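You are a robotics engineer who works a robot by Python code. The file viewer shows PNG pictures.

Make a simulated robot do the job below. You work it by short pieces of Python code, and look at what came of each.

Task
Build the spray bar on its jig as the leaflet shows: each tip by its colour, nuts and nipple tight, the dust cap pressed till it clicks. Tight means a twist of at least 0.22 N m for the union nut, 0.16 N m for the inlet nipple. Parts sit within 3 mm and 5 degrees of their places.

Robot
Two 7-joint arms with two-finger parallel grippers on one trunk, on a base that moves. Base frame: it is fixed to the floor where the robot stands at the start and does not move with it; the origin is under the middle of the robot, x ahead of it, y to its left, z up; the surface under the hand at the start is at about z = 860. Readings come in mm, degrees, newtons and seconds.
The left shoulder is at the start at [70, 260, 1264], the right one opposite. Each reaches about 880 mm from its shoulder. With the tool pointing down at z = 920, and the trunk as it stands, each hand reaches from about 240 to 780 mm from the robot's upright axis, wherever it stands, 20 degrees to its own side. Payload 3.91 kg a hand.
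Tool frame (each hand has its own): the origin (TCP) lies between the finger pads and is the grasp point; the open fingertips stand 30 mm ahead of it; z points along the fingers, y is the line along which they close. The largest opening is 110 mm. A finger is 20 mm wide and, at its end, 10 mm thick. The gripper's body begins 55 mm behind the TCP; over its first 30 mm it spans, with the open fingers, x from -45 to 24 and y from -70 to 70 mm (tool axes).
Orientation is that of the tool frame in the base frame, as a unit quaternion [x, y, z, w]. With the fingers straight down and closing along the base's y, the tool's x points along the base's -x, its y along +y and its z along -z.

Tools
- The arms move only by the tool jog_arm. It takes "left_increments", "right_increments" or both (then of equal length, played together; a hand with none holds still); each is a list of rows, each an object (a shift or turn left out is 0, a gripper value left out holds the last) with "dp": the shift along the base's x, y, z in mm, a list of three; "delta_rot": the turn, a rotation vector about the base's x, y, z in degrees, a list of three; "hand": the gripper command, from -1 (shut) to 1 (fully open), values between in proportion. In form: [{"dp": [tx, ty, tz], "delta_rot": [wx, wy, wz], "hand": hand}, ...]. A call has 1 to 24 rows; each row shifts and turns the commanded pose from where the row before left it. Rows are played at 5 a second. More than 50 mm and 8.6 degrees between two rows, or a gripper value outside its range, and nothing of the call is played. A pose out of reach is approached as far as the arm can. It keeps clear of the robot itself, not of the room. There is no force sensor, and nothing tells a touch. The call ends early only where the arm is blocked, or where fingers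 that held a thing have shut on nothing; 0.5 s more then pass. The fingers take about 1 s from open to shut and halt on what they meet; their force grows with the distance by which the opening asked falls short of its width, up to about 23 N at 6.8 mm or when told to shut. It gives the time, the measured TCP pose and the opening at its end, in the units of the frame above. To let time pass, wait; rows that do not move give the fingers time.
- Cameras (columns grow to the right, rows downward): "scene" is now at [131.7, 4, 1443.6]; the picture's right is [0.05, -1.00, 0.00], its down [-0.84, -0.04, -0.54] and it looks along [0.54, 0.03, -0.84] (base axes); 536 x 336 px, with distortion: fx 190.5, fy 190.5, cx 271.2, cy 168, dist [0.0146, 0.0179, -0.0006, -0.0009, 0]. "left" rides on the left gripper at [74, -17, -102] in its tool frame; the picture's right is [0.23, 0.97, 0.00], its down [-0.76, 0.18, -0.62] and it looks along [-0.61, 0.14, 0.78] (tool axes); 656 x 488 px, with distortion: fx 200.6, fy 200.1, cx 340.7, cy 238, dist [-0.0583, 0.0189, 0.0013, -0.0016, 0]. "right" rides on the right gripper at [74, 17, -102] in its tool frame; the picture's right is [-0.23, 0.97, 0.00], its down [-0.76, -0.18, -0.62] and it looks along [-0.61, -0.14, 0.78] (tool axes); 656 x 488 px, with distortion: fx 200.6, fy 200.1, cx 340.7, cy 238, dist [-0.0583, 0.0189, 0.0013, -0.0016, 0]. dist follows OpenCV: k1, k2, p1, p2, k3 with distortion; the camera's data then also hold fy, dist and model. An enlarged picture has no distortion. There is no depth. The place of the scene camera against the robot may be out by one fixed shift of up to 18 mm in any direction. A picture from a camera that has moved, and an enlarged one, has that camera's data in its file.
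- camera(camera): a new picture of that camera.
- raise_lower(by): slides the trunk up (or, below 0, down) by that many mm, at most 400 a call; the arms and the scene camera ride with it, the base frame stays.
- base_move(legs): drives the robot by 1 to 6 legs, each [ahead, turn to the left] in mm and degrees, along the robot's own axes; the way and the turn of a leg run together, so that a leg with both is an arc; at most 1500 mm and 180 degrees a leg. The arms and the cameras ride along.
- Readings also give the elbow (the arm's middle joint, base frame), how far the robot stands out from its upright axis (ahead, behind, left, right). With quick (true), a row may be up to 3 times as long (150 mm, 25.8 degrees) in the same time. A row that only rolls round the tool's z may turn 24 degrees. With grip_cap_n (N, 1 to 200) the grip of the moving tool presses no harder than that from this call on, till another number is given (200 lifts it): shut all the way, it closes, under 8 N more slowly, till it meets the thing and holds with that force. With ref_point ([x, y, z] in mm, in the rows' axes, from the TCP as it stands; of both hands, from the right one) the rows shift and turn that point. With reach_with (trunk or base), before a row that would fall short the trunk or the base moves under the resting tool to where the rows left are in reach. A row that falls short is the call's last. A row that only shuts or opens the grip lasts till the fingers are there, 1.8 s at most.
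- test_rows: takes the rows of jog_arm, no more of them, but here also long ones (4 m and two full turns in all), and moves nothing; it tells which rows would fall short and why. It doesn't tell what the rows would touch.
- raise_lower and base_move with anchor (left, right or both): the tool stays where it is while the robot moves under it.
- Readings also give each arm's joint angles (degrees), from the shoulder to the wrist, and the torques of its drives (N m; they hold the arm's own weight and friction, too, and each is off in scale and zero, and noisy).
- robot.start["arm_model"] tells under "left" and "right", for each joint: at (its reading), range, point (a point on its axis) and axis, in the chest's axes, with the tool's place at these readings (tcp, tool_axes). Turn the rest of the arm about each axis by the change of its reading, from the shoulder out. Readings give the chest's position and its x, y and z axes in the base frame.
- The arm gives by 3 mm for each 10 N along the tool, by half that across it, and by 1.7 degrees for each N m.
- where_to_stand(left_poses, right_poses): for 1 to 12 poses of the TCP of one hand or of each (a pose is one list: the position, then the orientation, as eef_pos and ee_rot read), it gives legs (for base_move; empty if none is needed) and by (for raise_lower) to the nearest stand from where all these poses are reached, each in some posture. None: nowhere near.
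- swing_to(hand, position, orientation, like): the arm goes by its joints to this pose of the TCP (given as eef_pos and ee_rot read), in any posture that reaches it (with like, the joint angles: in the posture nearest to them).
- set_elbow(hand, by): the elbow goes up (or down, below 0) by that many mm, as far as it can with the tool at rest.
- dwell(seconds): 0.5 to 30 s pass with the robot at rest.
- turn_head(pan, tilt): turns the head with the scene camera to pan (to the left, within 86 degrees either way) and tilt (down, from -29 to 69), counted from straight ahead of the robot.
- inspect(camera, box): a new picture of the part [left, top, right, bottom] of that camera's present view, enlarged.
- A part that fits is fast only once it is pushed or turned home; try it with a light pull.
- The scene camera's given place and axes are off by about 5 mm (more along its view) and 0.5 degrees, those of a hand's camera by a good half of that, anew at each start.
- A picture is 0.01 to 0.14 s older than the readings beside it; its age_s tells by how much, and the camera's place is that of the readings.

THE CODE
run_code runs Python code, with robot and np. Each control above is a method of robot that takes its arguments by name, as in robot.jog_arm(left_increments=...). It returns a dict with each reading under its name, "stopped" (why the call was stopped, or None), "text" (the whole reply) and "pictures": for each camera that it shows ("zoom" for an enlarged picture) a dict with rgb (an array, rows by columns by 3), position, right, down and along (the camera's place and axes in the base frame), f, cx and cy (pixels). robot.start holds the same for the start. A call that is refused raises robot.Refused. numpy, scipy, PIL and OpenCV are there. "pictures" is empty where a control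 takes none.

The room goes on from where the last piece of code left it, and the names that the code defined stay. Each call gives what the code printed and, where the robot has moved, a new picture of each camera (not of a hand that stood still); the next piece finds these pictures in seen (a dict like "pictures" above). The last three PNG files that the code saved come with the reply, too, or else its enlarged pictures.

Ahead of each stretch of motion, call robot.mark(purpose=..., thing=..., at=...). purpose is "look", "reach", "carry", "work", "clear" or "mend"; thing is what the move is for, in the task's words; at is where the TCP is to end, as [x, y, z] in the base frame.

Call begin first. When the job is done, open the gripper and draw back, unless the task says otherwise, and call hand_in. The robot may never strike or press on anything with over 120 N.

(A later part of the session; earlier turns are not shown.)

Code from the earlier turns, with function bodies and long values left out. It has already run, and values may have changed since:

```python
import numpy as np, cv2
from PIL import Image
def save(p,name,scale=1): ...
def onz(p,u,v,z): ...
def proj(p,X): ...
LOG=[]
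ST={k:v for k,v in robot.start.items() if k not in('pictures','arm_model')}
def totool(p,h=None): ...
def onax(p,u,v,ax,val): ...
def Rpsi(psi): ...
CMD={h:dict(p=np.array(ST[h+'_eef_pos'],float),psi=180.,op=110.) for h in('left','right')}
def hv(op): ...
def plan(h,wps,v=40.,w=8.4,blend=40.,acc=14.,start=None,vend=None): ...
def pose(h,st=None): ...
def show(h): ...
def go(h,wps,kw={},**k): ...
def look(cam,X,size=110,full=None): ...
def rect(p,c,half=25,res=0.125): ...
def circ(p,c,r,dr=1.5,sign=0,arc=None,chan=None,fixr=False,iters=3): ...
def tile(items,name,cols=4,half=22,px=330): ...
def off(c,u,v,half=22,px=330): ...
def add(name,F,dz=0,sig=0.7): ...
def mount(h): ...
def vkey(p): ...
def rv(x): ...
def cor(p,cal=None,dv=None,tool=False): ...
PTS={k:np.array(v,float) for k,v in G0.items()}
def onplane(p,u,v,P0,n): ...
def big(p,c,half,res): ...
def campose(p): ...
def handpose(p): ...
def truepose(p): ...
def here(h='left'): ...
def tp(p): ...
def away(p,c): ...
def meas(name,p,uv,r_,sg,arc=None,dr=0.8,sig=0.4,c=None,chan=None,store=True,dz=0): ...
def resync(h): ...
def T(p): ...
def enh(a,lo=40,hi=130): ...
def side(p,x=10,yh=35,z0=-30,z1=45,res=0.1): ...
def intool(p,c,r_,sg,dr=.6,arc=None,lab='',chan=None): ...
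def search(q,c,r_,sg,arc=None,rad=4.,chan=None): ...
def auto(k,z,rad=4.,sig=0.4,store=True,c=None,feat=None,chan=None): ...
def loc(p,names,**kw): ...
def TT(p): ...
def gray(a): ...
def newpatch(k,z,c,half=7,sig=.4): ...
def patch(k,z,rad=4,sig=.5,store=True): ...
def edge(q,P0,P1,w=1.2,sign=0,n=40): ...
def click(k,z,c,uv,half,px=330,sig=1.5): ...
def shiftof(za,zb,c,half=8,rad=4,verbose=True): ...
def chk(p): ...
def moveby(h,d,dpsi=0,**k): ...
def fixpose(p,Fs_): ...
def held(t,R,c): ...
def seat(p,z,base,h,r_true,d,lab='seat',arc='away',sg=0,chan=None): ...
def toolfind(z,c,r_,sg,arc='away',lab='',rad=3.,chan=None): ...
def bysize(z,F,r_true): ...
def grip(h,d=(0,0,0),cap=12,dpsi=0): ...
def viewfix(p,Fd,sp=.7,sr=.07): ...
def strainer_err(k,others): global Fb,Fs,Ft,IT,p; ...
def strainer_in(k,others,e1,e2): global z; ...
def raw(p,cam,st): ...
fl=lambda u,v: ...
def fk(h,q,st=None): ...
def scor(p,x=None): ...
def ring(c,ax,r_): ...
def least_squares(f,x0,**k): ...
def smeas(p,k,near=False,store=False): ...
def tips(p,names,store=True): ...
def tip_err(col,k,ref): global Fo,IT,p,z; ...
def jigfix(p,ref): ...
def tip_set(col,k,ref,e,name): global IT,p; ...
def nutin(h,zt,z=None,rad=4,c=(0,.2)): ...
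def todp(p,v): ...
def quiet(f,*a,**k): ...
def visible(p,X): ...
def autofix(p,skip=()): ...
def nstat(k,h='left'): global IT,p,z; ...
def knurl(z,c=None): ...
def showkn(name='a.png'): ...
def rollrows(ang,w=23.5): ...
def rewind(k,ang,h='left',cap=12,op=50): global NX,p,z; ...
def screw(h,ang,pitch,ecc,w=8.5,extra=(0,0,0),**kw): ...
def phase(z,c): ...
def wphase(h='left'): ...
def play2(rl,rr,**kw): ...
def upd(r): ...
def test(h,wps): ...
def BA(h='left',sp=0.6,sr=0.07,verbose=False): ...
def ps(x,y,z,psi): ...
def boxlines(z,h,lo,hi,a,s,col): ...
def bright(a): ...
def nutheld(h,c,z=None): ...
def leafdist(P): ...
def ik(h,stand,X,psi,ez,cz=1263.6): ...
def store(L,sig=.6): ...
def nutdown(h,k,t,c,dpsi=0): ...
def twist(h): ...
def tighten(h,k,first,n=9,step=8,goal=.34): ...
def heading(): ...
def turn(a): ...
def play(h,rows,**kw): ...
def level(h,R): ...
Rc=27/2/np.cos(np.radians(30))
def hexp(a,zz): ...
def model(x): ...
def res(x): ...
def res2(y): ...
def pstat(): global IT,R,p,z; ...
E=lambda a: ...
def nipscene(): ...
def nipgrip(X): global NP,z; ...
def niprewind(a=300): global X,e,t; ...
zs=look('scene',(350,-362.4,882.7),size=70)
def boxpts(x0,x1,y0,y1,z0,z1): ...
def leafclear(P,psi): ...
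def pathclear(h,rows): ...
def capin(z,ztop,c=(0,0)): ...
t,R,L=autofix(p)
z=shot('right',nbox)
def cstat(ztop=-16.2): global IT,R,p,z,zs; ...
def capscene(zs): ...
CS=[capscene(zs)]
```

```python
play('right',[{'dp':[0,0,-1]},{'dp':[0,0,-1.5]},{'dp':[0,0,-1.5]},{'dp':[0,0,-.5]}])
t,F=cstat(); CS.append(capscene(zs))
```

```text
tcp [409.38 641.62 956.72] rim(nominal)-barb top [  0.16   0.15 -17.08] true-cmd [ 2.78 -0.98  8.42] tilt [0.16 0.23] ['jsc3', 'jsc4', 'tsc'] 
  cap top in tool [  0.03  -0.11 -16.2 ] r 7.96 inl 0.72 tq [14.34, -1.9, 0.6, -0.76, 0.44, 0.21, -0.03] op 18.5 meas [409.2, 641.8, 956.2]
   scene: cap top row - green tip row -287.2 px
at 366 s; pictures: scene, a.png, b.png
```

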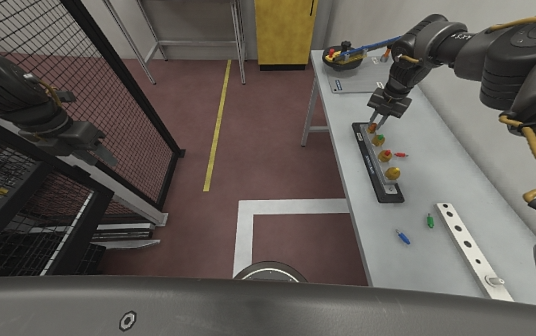

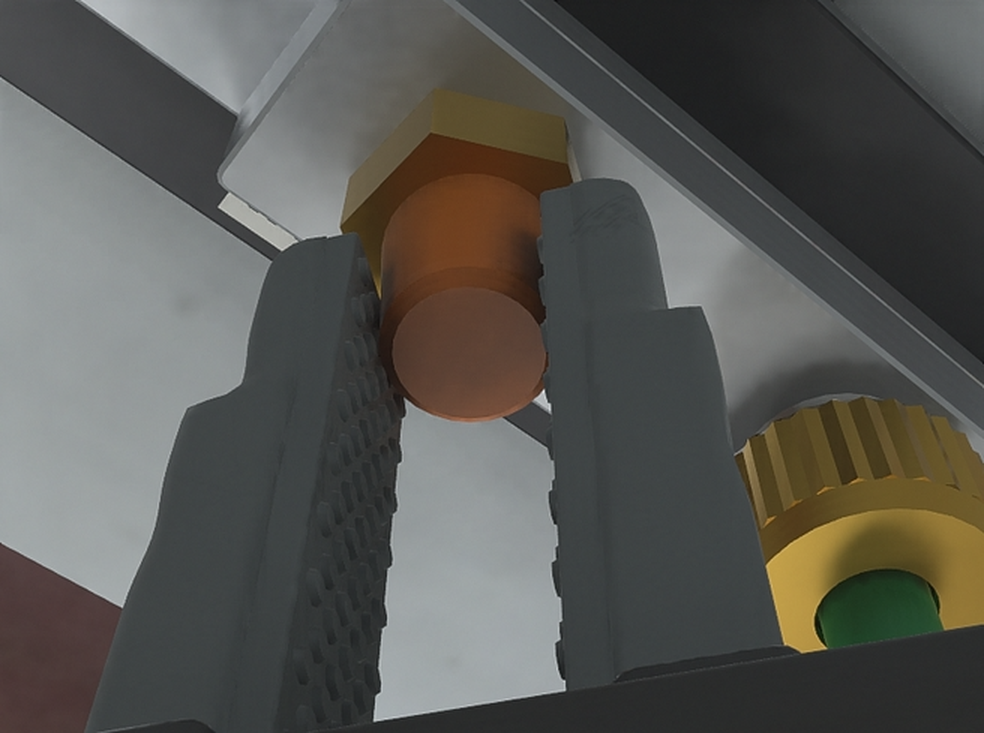

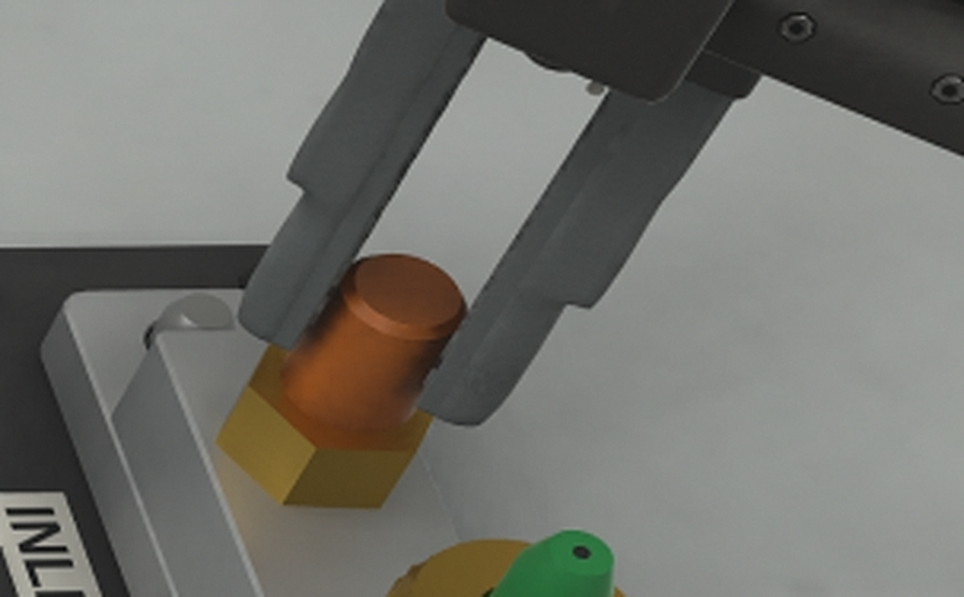

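```python
qh=cor(z); qs=scor(zs)
def hexw(c,a,zz): return np.array([c[0]+Rc*np.cos(np.radians(a)),c[1]+Rc*np.sin(np.radians(a)),zz])
for a in range(-6,354,60): print(a,np.round(proj(qh,hexw(PTS['NT'],a,917.7))[0]*1.5),np.round(proj(qs,hexw(PTS['NT'],a,917.7))[0]*1.8))
def upz(p,box,s,g=1.):
    im=Image.fromarray(np.clip(p['rgb'].astype(float)*g,0,255).astype(np.uint8)).crop(box); return im.resize((im.width*s,im.height*s),Image.BICUBIC)
zh2=look('right',(409.5,641.7,925),size=80); zs2=look('scene',(409.5,641.7,925),size=24)
save(zh2,'a.png',1.5); save(zs2,'b.png',1.8)
import glob,os
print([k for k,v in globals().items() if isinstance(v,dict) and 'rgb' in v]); print(glob.glob('*.png'))
```

```text
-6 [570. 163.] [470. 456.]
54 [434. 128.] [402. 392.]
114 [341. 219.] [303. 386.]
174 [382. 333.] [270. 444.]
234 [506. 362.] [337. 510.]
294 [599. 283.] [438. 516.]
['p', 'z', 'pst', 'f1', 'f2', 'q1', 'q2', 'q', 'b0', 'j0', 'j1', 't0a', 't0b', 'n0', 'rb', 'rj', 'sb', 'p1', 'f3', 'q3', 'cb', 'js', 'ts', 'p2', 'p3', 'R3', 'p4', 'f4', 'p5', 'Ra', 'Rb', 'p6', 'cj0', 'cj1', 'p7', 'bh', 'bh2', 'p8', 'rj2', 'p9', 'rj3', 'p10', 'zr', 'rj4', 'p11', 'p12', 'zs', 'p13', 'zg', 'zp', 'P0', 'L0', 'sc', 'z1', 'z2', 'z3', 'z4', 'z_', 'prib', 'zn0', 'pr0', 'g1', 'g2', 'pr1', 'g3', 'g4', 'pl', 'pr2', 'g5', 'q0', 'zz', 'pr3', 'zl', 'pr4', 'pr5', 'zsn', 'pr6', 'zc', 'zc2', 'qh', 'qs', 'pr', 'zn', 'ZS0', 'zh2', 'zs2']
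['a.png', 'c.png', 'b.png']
at 366 s; pictures: a.png, b.png
```

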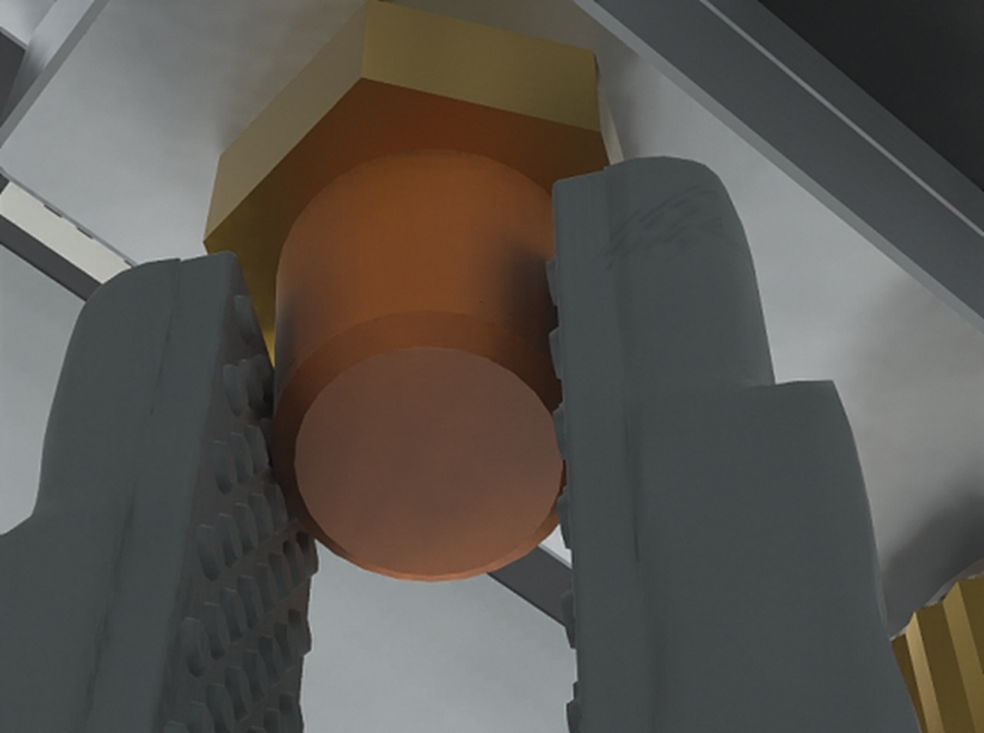

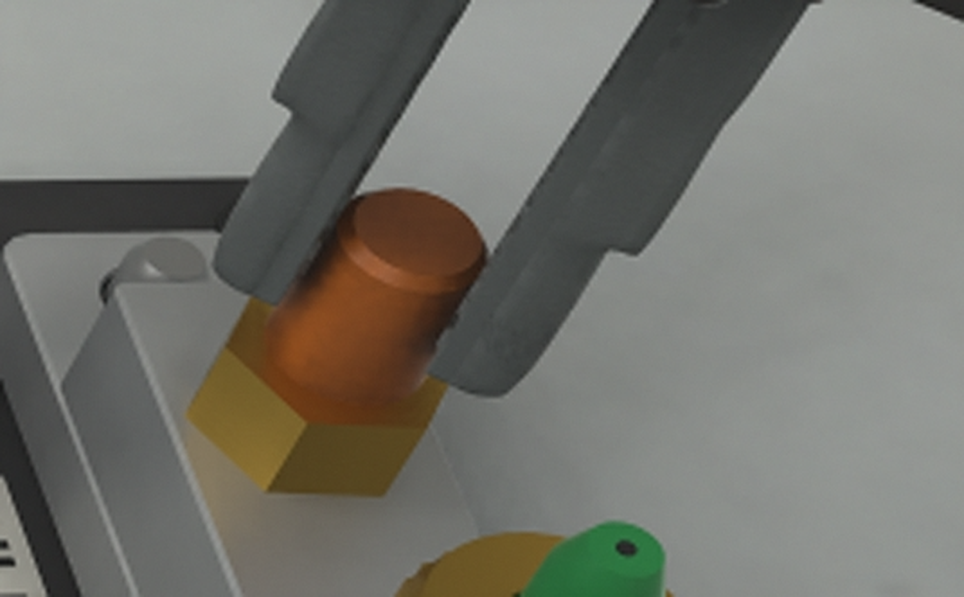

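```python
def gapfit(q,sc,tops,bots,rim,ctr):
    P=lambda X:(proj(q,X)[0]+.5)*sc-.5
    def f(x): return np.concatenate([P(hexw(x[:2],a+x[2],917.6))-uv for a,uv in tops]+[P(hexw(x[:2],a+x[2],905.6))-uv for a,uv in bots])
    s=least_squares(f,[409.5,641.6,0]); c=s.x[:2]
    def g(y): return [np.linalg.norm(onz(q,(u+.5)/sc-.5,(v+.5)/sc-.5,y[0])[:2]-c)-10.45 for u,v in rim]
    s2=least_squares(g,[919.]); s3=least_squares(lambda y:P(np.r_[c,y[0]])-ctr,[940.])
    print('hex',s.x,np.round(s.fun,1),'rim z',s2.x,np.round(s2.fun,2),'top z',s3.x,s3.fun)
gapfit(cor(zh2),1.5,[(54,(361,78)),(-6,(599,131)),(114,(204,243))],[(-6,(595,53)),(114,(221,156))],[(435,149),(380,156),(330,181),(293,222),(490,156),(530,174)],(429,460))
gapfit(scor(zs2),1.8,[(234,(306,424)),(294,(427,428)),(174,(225,348))],[(234,(266,492)),(294,(384,497)),(174,(187,414))],[(375,398),(330,392),(295,373),(272,348),(410,391)],(414,233))
# stored pictures that show the leaflet's last panels
Xl=np.array([345.,-115,902])
for k,v in list(globals().items()):
    if isinstance(v,dict) and 'rgb' in v and 'position' in v:
        try:
            d=(Xl-np.array(v['position']))@np.array(v['along']); u=proj(v,Xl)[0]; H_,W_=v['rgb'].shape[:2]
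            if d>50 and 0<u[0]<W_ and 0<u[1]<H_: print(k,v.get('cam'),round(v['f']/d,2))
        except Exception as ex: pass
print(robot.start['pictures'].keys())
```

```text
hex [409.18 641.32   1.8 ] [ 0.6 -2.   0.7 -1.2  0.9 -3.5 -1.8  2.2 -0.5  4.9] rim z [918.22] [-0.16 -0.07  0.03  0.13  0.03  0.16] top z [939.28] [-0.13 -0.  ]
hex [409.57 654.52   1.04] [-0.1  1.8 -1.2  3.3 -0.6  1.2  0.9 -2.8  1.1 -2.4 -0.1 -1.1] rim z [919.84] [-0.34  0.01  0.1   0.32 -0.14] top z [939.32] [2.62 1.61]
p right 0.41
p1 left 0.47
p2 left 0.59
p3 left 0.59
p4 left 0.5
p5 left 0.6
p6 left 0.38
sc scene 0.34
pr0 right 0.53
pr1 right 0.63
pr2 right 0.55
q0 scene 0.34
pr3 right 0.88
pr4 right 0.93
pr5 right 0.47
pr6 right 0.32
pr right 0.73
dict_keys(['scene', 'right', 'left'])
at 366 s; pictures: none, as the robot has not moved
```

```python
TQ0=np.array([27.1,-0.85,2.8,-3.55,.18,0,0])
def force(h='right'):
    P,A,Rt=fk(h,np.array(ST[h+'_joint angles']),ST); J=np.array([np.cross(A[i],(P[7]-P[i])/1000) for i in range(7)])
    return np.linalg.lstsq(J,np.array(ST[h+'_joint torques'])-TQ0,rcond=None)[0]
print('force',force())
play('right',[{'dp':[0,0,-1.5]},{'dp':[0,0,-2]},{'dp':[0,0,-2]},{'dp':[0,0,-1]}])
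t,F=cstat(); CS.append(capscene(zs)); print('force',force())
```

```text
force [ -1.47   1.33 -21.89]
tcp [409.46 641.62 949.22] rim(nominal)-barb top [  0.25   0.2  -24.58] true-cmd [ 2.86 -0.98  7.42] tilt [0.17 0.31] ['jsc3', 'jsc4', 'tsc'] 
  cap top in tool [ -2.49   1.02 -16.2 ] r 7.66 inl 0.31 tq [15.06, -1.91, 0.78, -0.71, 0.53, 0.14, -0.06] op 19.5 meas [409.8, 641.8, 948.4]
   scene: cap top row - green tip row -287.4 px
force [ -1.51   1.32 -20.75]
at 368 s; pictures: scene, right, a.png, b.png
```

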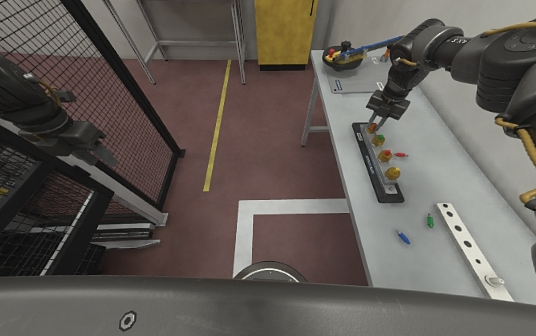

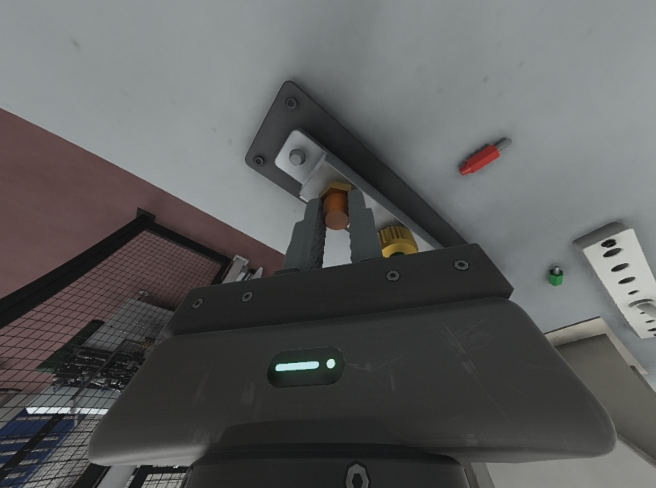

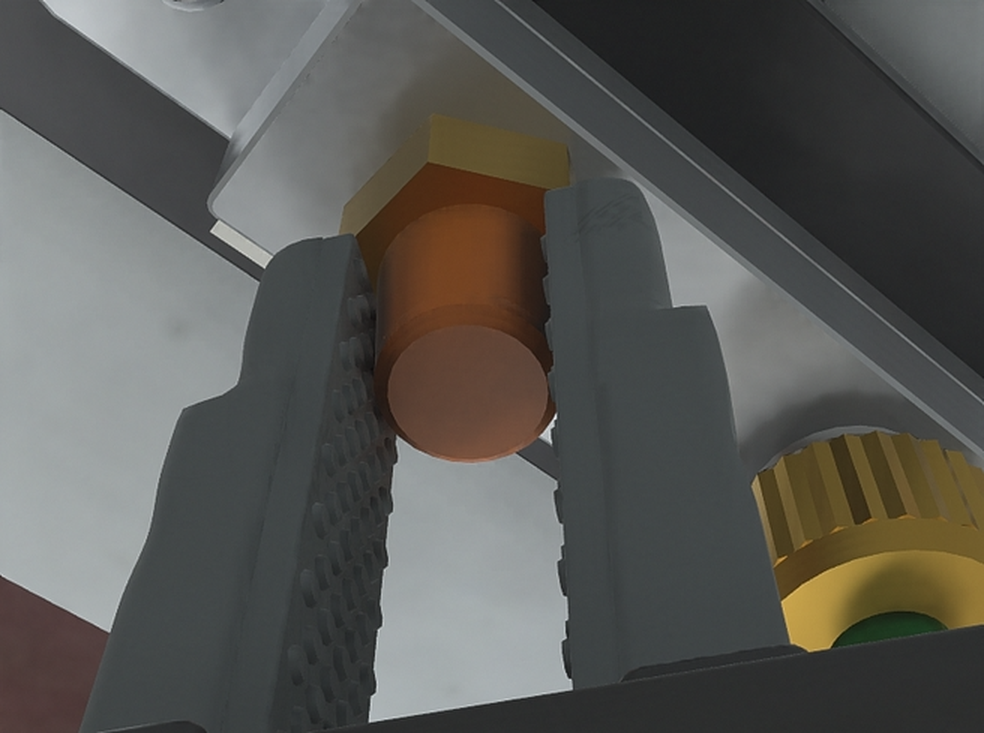

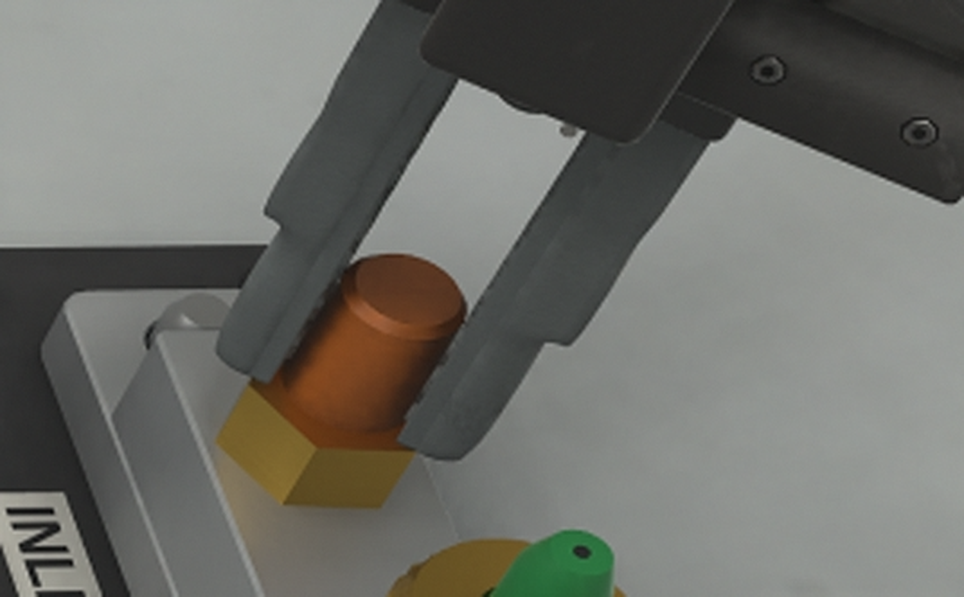

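```python
ZS1=zs
play('right',[{'dp':[0,0,3]},{'dp':[0,0,4.5]},{'dp':[0,0,3]},{'dp':[0,0,1.5]},{'dp':[0,0,.8]}])
t,F=cstat(-9); CS.append(capscene(zs)); print('force',force())
```

```text
tcp [409.59 641.93 949.  ] rim(nominal)-barb top [  0.22   0.17 -24.8 ] true-cmd [ 2.99 -0.67 -5.6 ] tilt [-0.07 -0.21] ['jsc3', 'jsc4', 'tsc'] 
  cap top in tool [-0.37 -0.04 -9.  ] r 8.01 inl 0.73 tq [30.38, -0.79, 3.01, -4.78, 0.19, -0.1, -0.1] op 19.3 meas [409.9, 642.1, 948.2]
   scene: cap top row - green tip row -290.8 px
force [0.85 0.92 4.97]
at 369 s; pictures: scene, a.png, b.png
```

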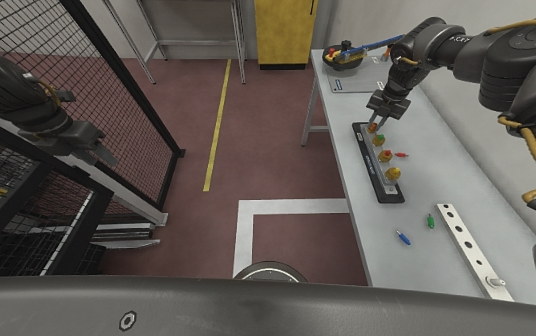

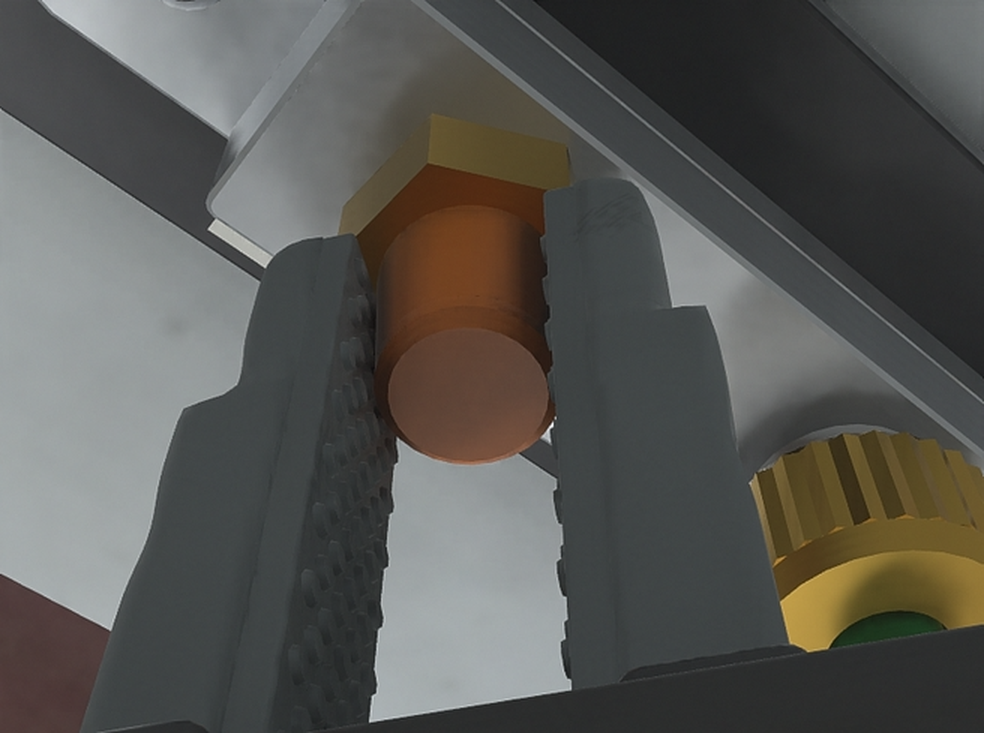

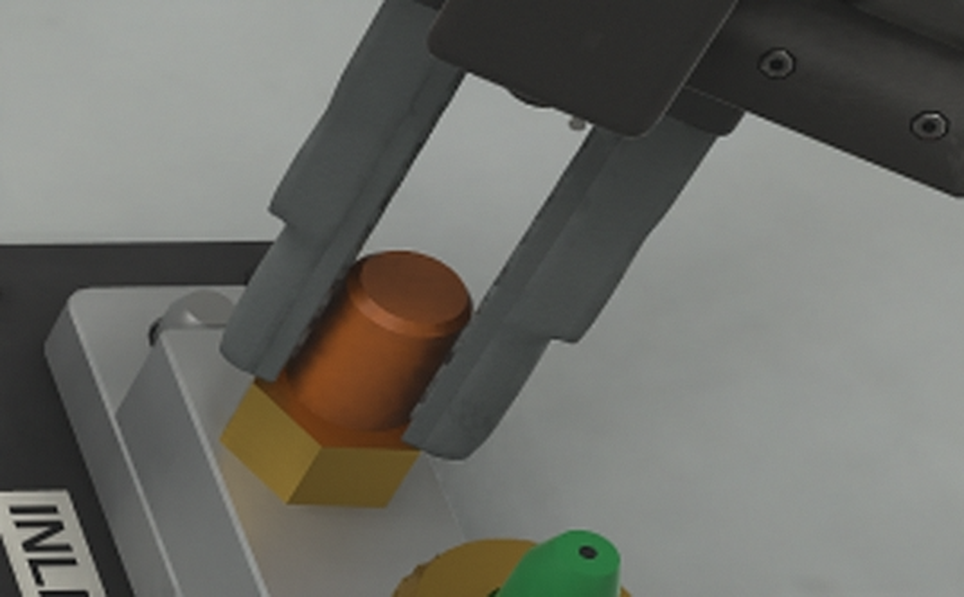

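```python
ZS2=zs; ZH2=z
play('right',[{'dp':[0,0,1.1]},{'dp':[0,0,1.0]}])
t,F=cstat(-9); CS.append(capscene(zs)); print('force',force())
```

```text
tcp [409.68 642.24 954.27] rim(nominal)-barb top [  0.33   0.51 -19.53] true-cmd [ 3.08 -0.36 -2.43] tilt [-0.05 -0.18] ['jsc3', 'jsc4', 'tsc'] 
  cap top in tool [-0.38 -0.03 -9.  ] r 8.01 inl 0.75 tq [28.15, -1.51, 2.59, -3.9, 0.27, -0.04, -0.09] op 19.3 meas [409.3, 643.2, 953.9]
   scene: cap top row - green tip row -315.4 px
force [-0.23  0.78  1.23]
at 369 s; pictures: scene, right, a.png, b.png
```

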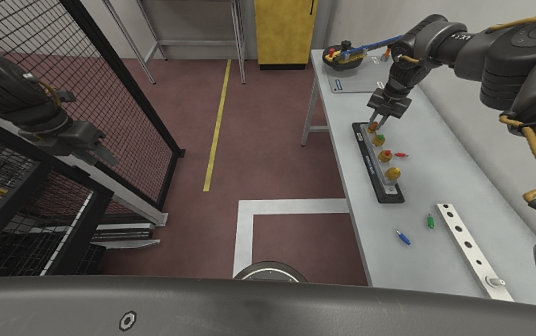

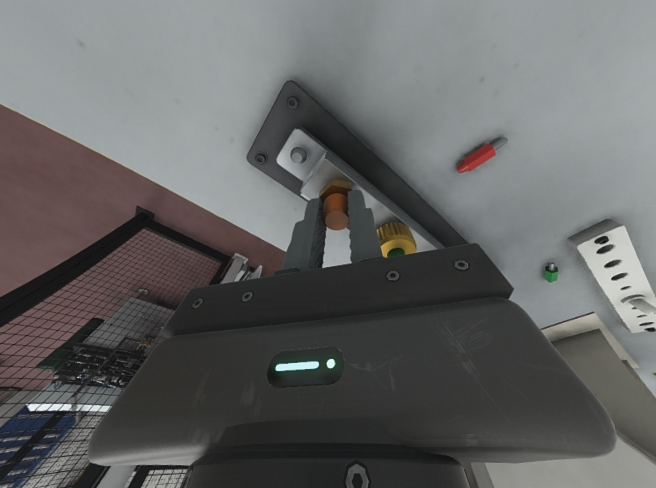

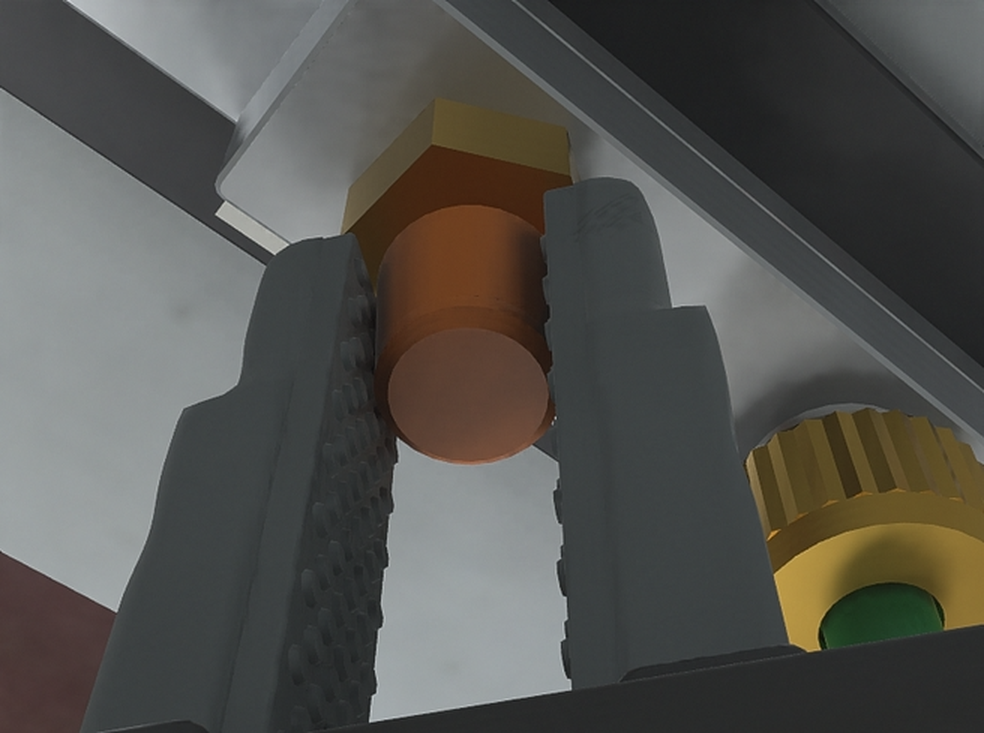

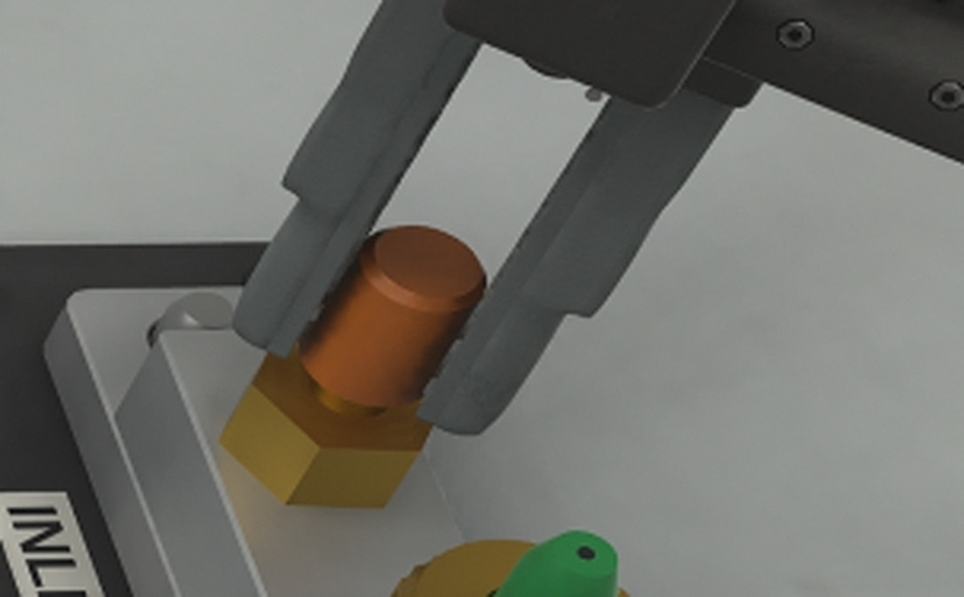

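```python
robot.mark(purpose='mend',thing='dust cap',at=[409.5,641.7,949.0])
c0=CMD['right']['p']; print(c0)
go('right',[(c0[0]+.3,c0[1],c0[2]+23,None,None)],v=10,acc=5)
t,F=cstat(-8.6); e=PTS['NT']-held(t,R,(0,-.1,-29.7)); print('err',e)
```

```text
[406.6 642.6 956.7]
right t=370.6 pos [408.7 642.5 978.1] psi 52.31 tilt [-0.1  -0.05] open 19.3 | cmd [406.9 642.6 979.7] 52.00 
   q [98.0, 22.4, -126.2, 48.1, -69.1, 27.3, -27.6] tq [27.0, -1.3, 2.7, -3.56, 0.02, 0.1, -0.09] elbow [406.7, 403.2, 1297.0] chest [-0.1, 0.3, 1264.4]
tcp [409.14 641.74 977.8 ] rim(nominal)-barb top [-0.27  0.02  4.  ] true-cmd [ 2.24 -0.86 -1.9 ] tilt [-0.12 -0.15] ['jsc3', 'jsc4', 'tsc'] 
  cap top in tool [-0.11 -0.1  -8.6 ] r 7.98 inl 0.78 tq [27.0, -1.3, 2.7, -3.56, 0.02, 0.1, -0.09] op 19.3 meas [408.7, 642.5, 978.1]
err [  0.27  -0.05 -11.7 ]
at 371 s; pictures: scene, right, a.png, b.png
```

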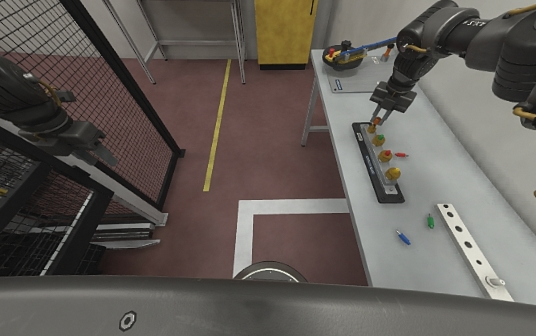

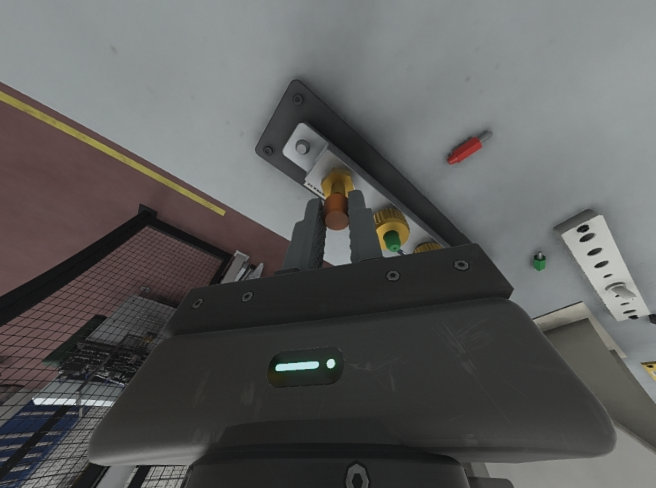

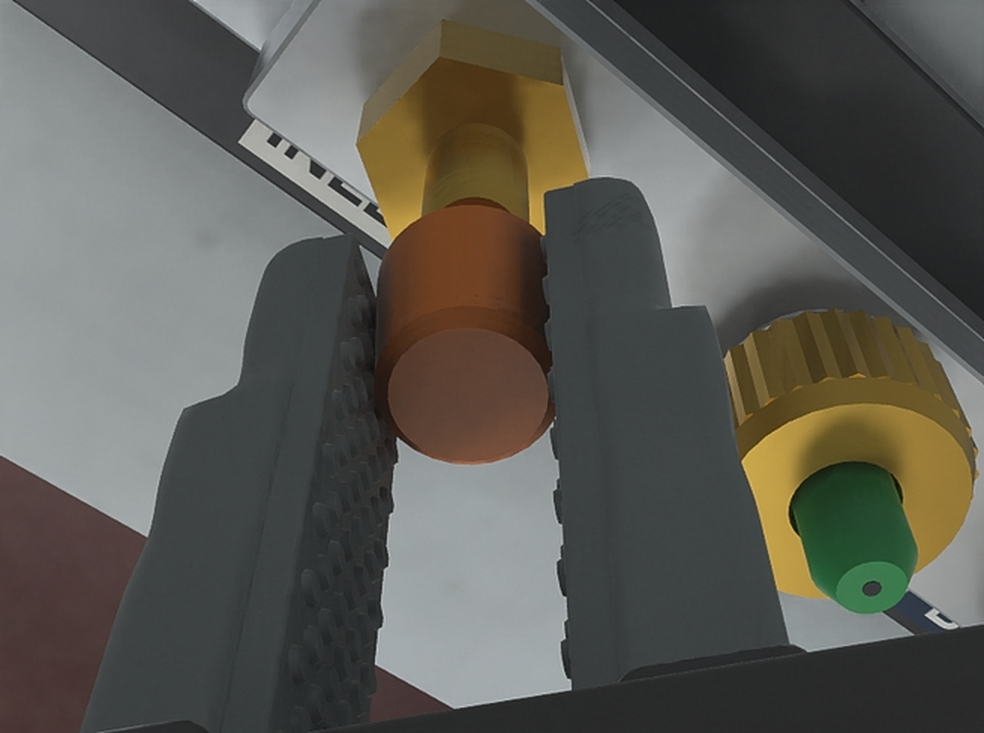

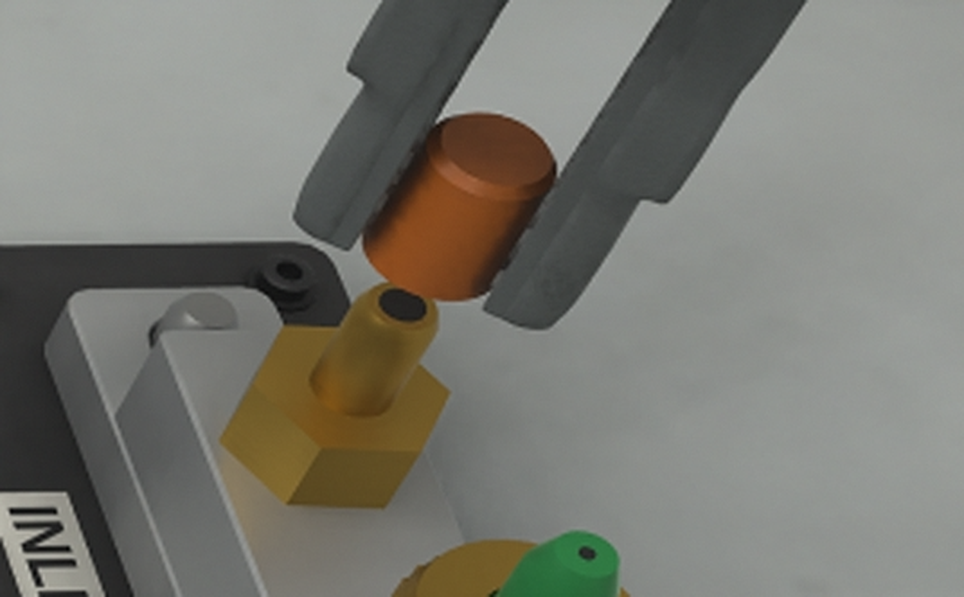

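```python
def clog():
    global t,F
    t,F=quiet(cstat,-8.6); s=quiet(capscene,zs); f=force(); LOG.append((CMD['right']['p'][2],t[2],s,f[2]))
    print('cmd %.1f'%CMD['right']['p'][2],'tcp',t,'scene %.1f'%s,'force',f,'slip x %.2f'%F['c'][0],'tilt',np.degrees(R[:2,2])); return f[2]
LOG=[]
go('right',[(None,None,955.5,None,None)],v=5,acc=3); f=clog()
assert f>-8
while f>-16 and CMD['right']['p'][2]>942.5:
    play('right',[{'dp':[0,0,-1.4]}]); f=clog()
```

```text
right t=372.2 pos [409.  641.3 951.8] psi 52.31 tilt [-0.05 -0.15] open 19.3 | cmd [406.9 642.6 955.5] 52.00 
   q [95.3, 21.8, -126.4, 46.2, -67.2, 26.9, -27.7] tq [26.94, -1.39, 2.77, -3.71, 0.28, 0.0, -0.07] elbow [405.1, 405.1, 1281.6] chest [-0.0, 0.2, 1264.4]
cmd 955.5 tcp [409.65 642.09 953.59] scene -314.1 force [-0.35  0.93 -0.73] slip x -0.12 tilt [-0.07 -0.13]
cmd 954.1 tcp [409.67 642.13 951.06] scene -301.6 force [-0.66 -0.41  1.22] slip x -0.11 tilt [-0.09 -0.16]
cmd 952.7 tcp [409.62 642.04 950.21] scene -295.8 force [-0.62 -0.31  1.1 ] slip x -0.12 tilt [-0.08 -0.15]
cmd 951.3 tcp [409.6  642.11 950.13] scene -296.4 force [-0.45  0.96 -2.48] slip x -0.12 tilt [-0.07 -0.14]
cmd 949.9 tcp [409.31 641.8  950.03] scene -294.6 force [-1.06 -1.08 -6.16] slip x -0.12 tilt [0.07 0.01]
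cmd 948.5 tcp [409.25 641.77 949.88] scene -292.4 force [-1.4   0.06 -9.65] slip x -0.12 tilt [0.06 0.04]
cmd 947.1 tcp [409.24 641.8  949.81] scene -292.0 force [-1.23 -1.19 -8.04] slip x -0.12 tilt [0.06 0.04]
cmd 945.7 tcp [409.46 641.79 949.01] scene -289.0 force [-1.59  0.88 -9.19] slip x -0.11 tilt [0.07 0.03]
cmd 944.3 tcp [409.52 641.71 948.84] scene -288.2 force [ -1.43   1.38 -13.81] slip x -0.11 tilt [0.05 0.11]
cmd 942.9 tcp [409.51 641.72 948.81] scene -288.1 force [ -1.26   2.13 -16.26] slip x -0.12 tilt [0.05 0.11]
at 376 s; pictures: scene, right, a.png, b.png
```

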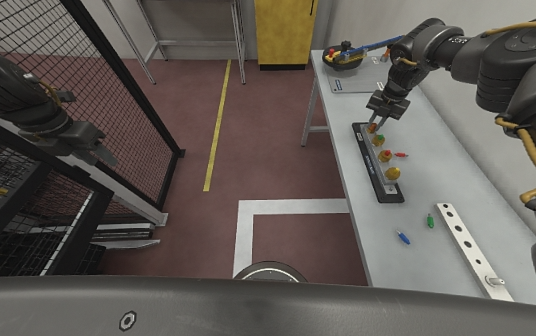

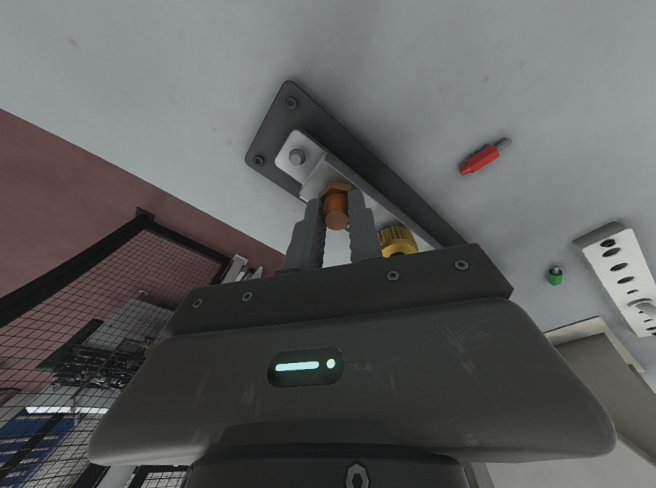

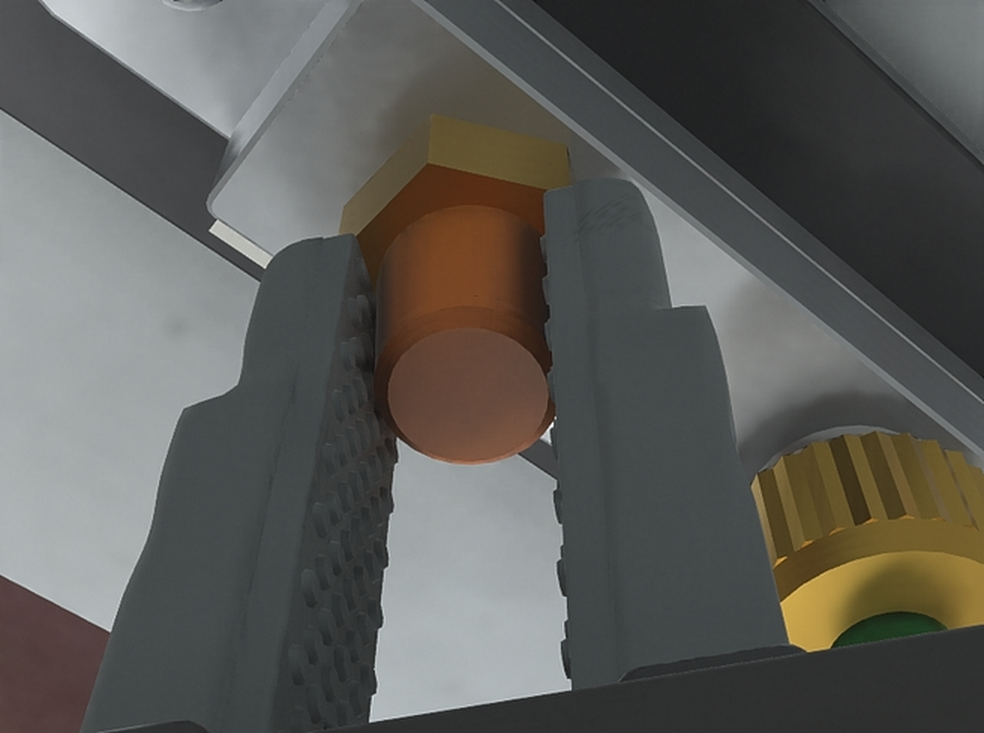

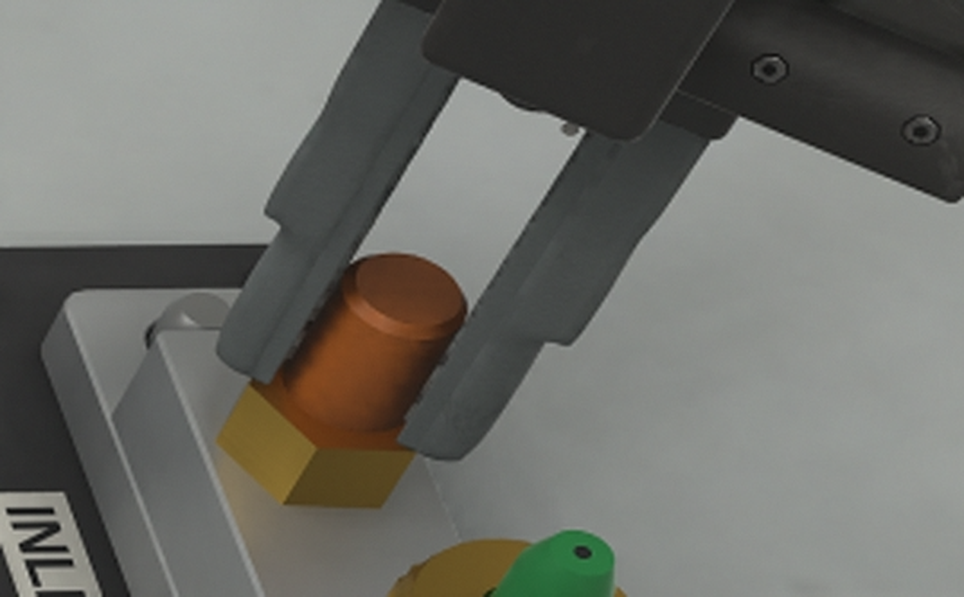

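```python
robot.mark(purpose='work',thing='dust cap',at=[409.5,641.7,949.0])
play('right',[{'dp':[0,0,3]},{'dp':[0,0,4.2]},{'dp':[0,0,2.4]},{'dp':[0,0,1.0]}]); f=clog()
```

```text
cmd 953.5 tcp [409.54 641.81 948.85] scene -290.1 force [-0.   -1.81  6.31] slip x -0.06 tilt [-0.   -0.09]
at 377 s; pictures: scene, a.png, b.png
```

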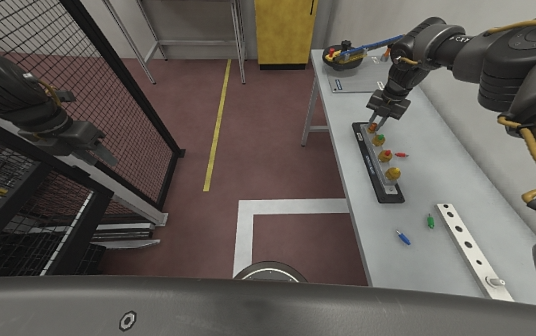

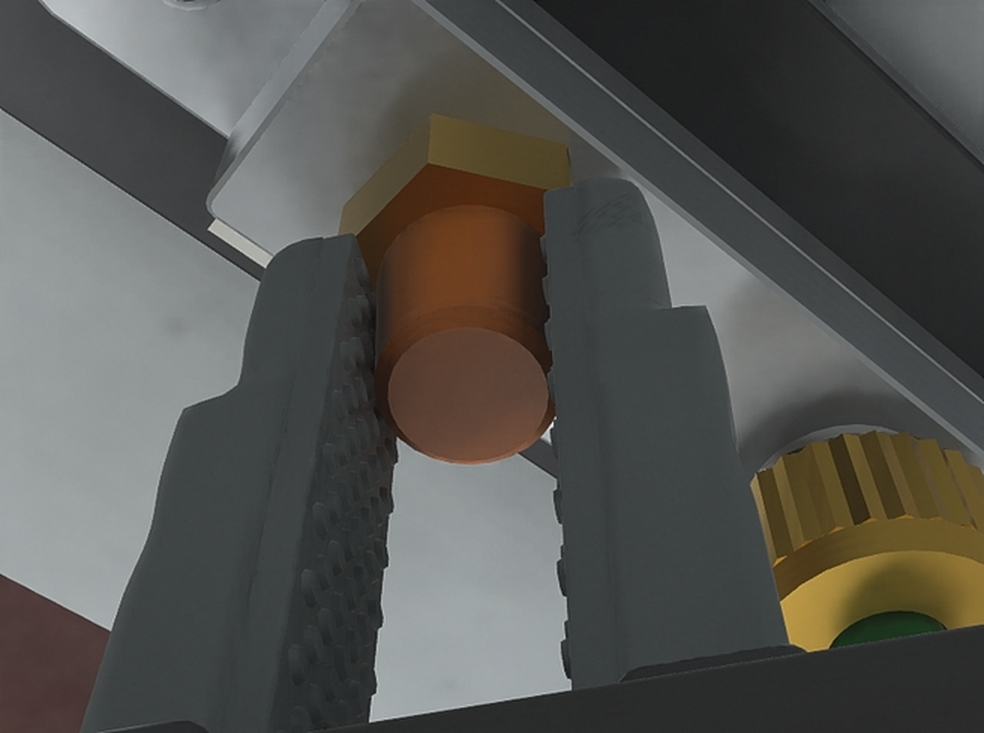

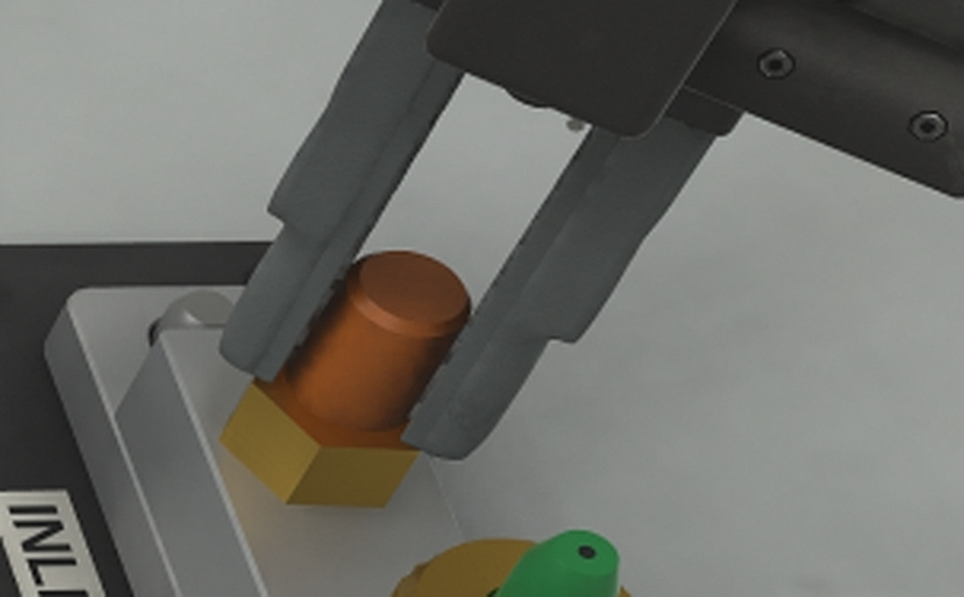

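```python
W=[(None,None,1030,None,None),(440,545,1090,20,60)]
assert test('right',W)
robot.mark(purpose='clear',thing='dust cap',at=[440.0,545.0,1090.0])
play('right',[{'dp':[0,0,-2.2]},{'hand':hv(40)}])
go('right',W)
IT=[]; p=quiet(here,'right'); t,R,L=autofix(p); print(t,list(L)); IT=[]
save(look('right',(409.5,541,910),size=300,full=p),'a.png',1.5)
zs=look('scene',(409.5,641.8,935),size=40); capscene(zs); save(zs,'b.png',1.8)
save(look('scene',(409.5,520,905),size=150),'c.png',1.8)
```

```text
every row is in reach
right t=379.6 pos [ 443.   544.5 1086.1] psi 20.28 tilt [0.11 0.02] open 59.1 | cmd [ 440.  545. 1090.] 20.00 
   q [117.0, 40.9, -124.5, 83.7, -76.3, 21.7, 15.3] tq [22.56, -4.68, 5.67, -2.67, 0.15, 0.0, -0.07] elbow [508.9, 314.2, 1391.4] chest [0.1, 0.3, 1265.9]
[ 442.    543.82 1086.49] ['jsc1', 'jsc2', 'jsc3', 'jsc4', 'pinS', 'tsc']
   scene: cap top row - green tip row -293.4 px
at 380 s; pictures: scene, right, a.png, b.png, c.png
```

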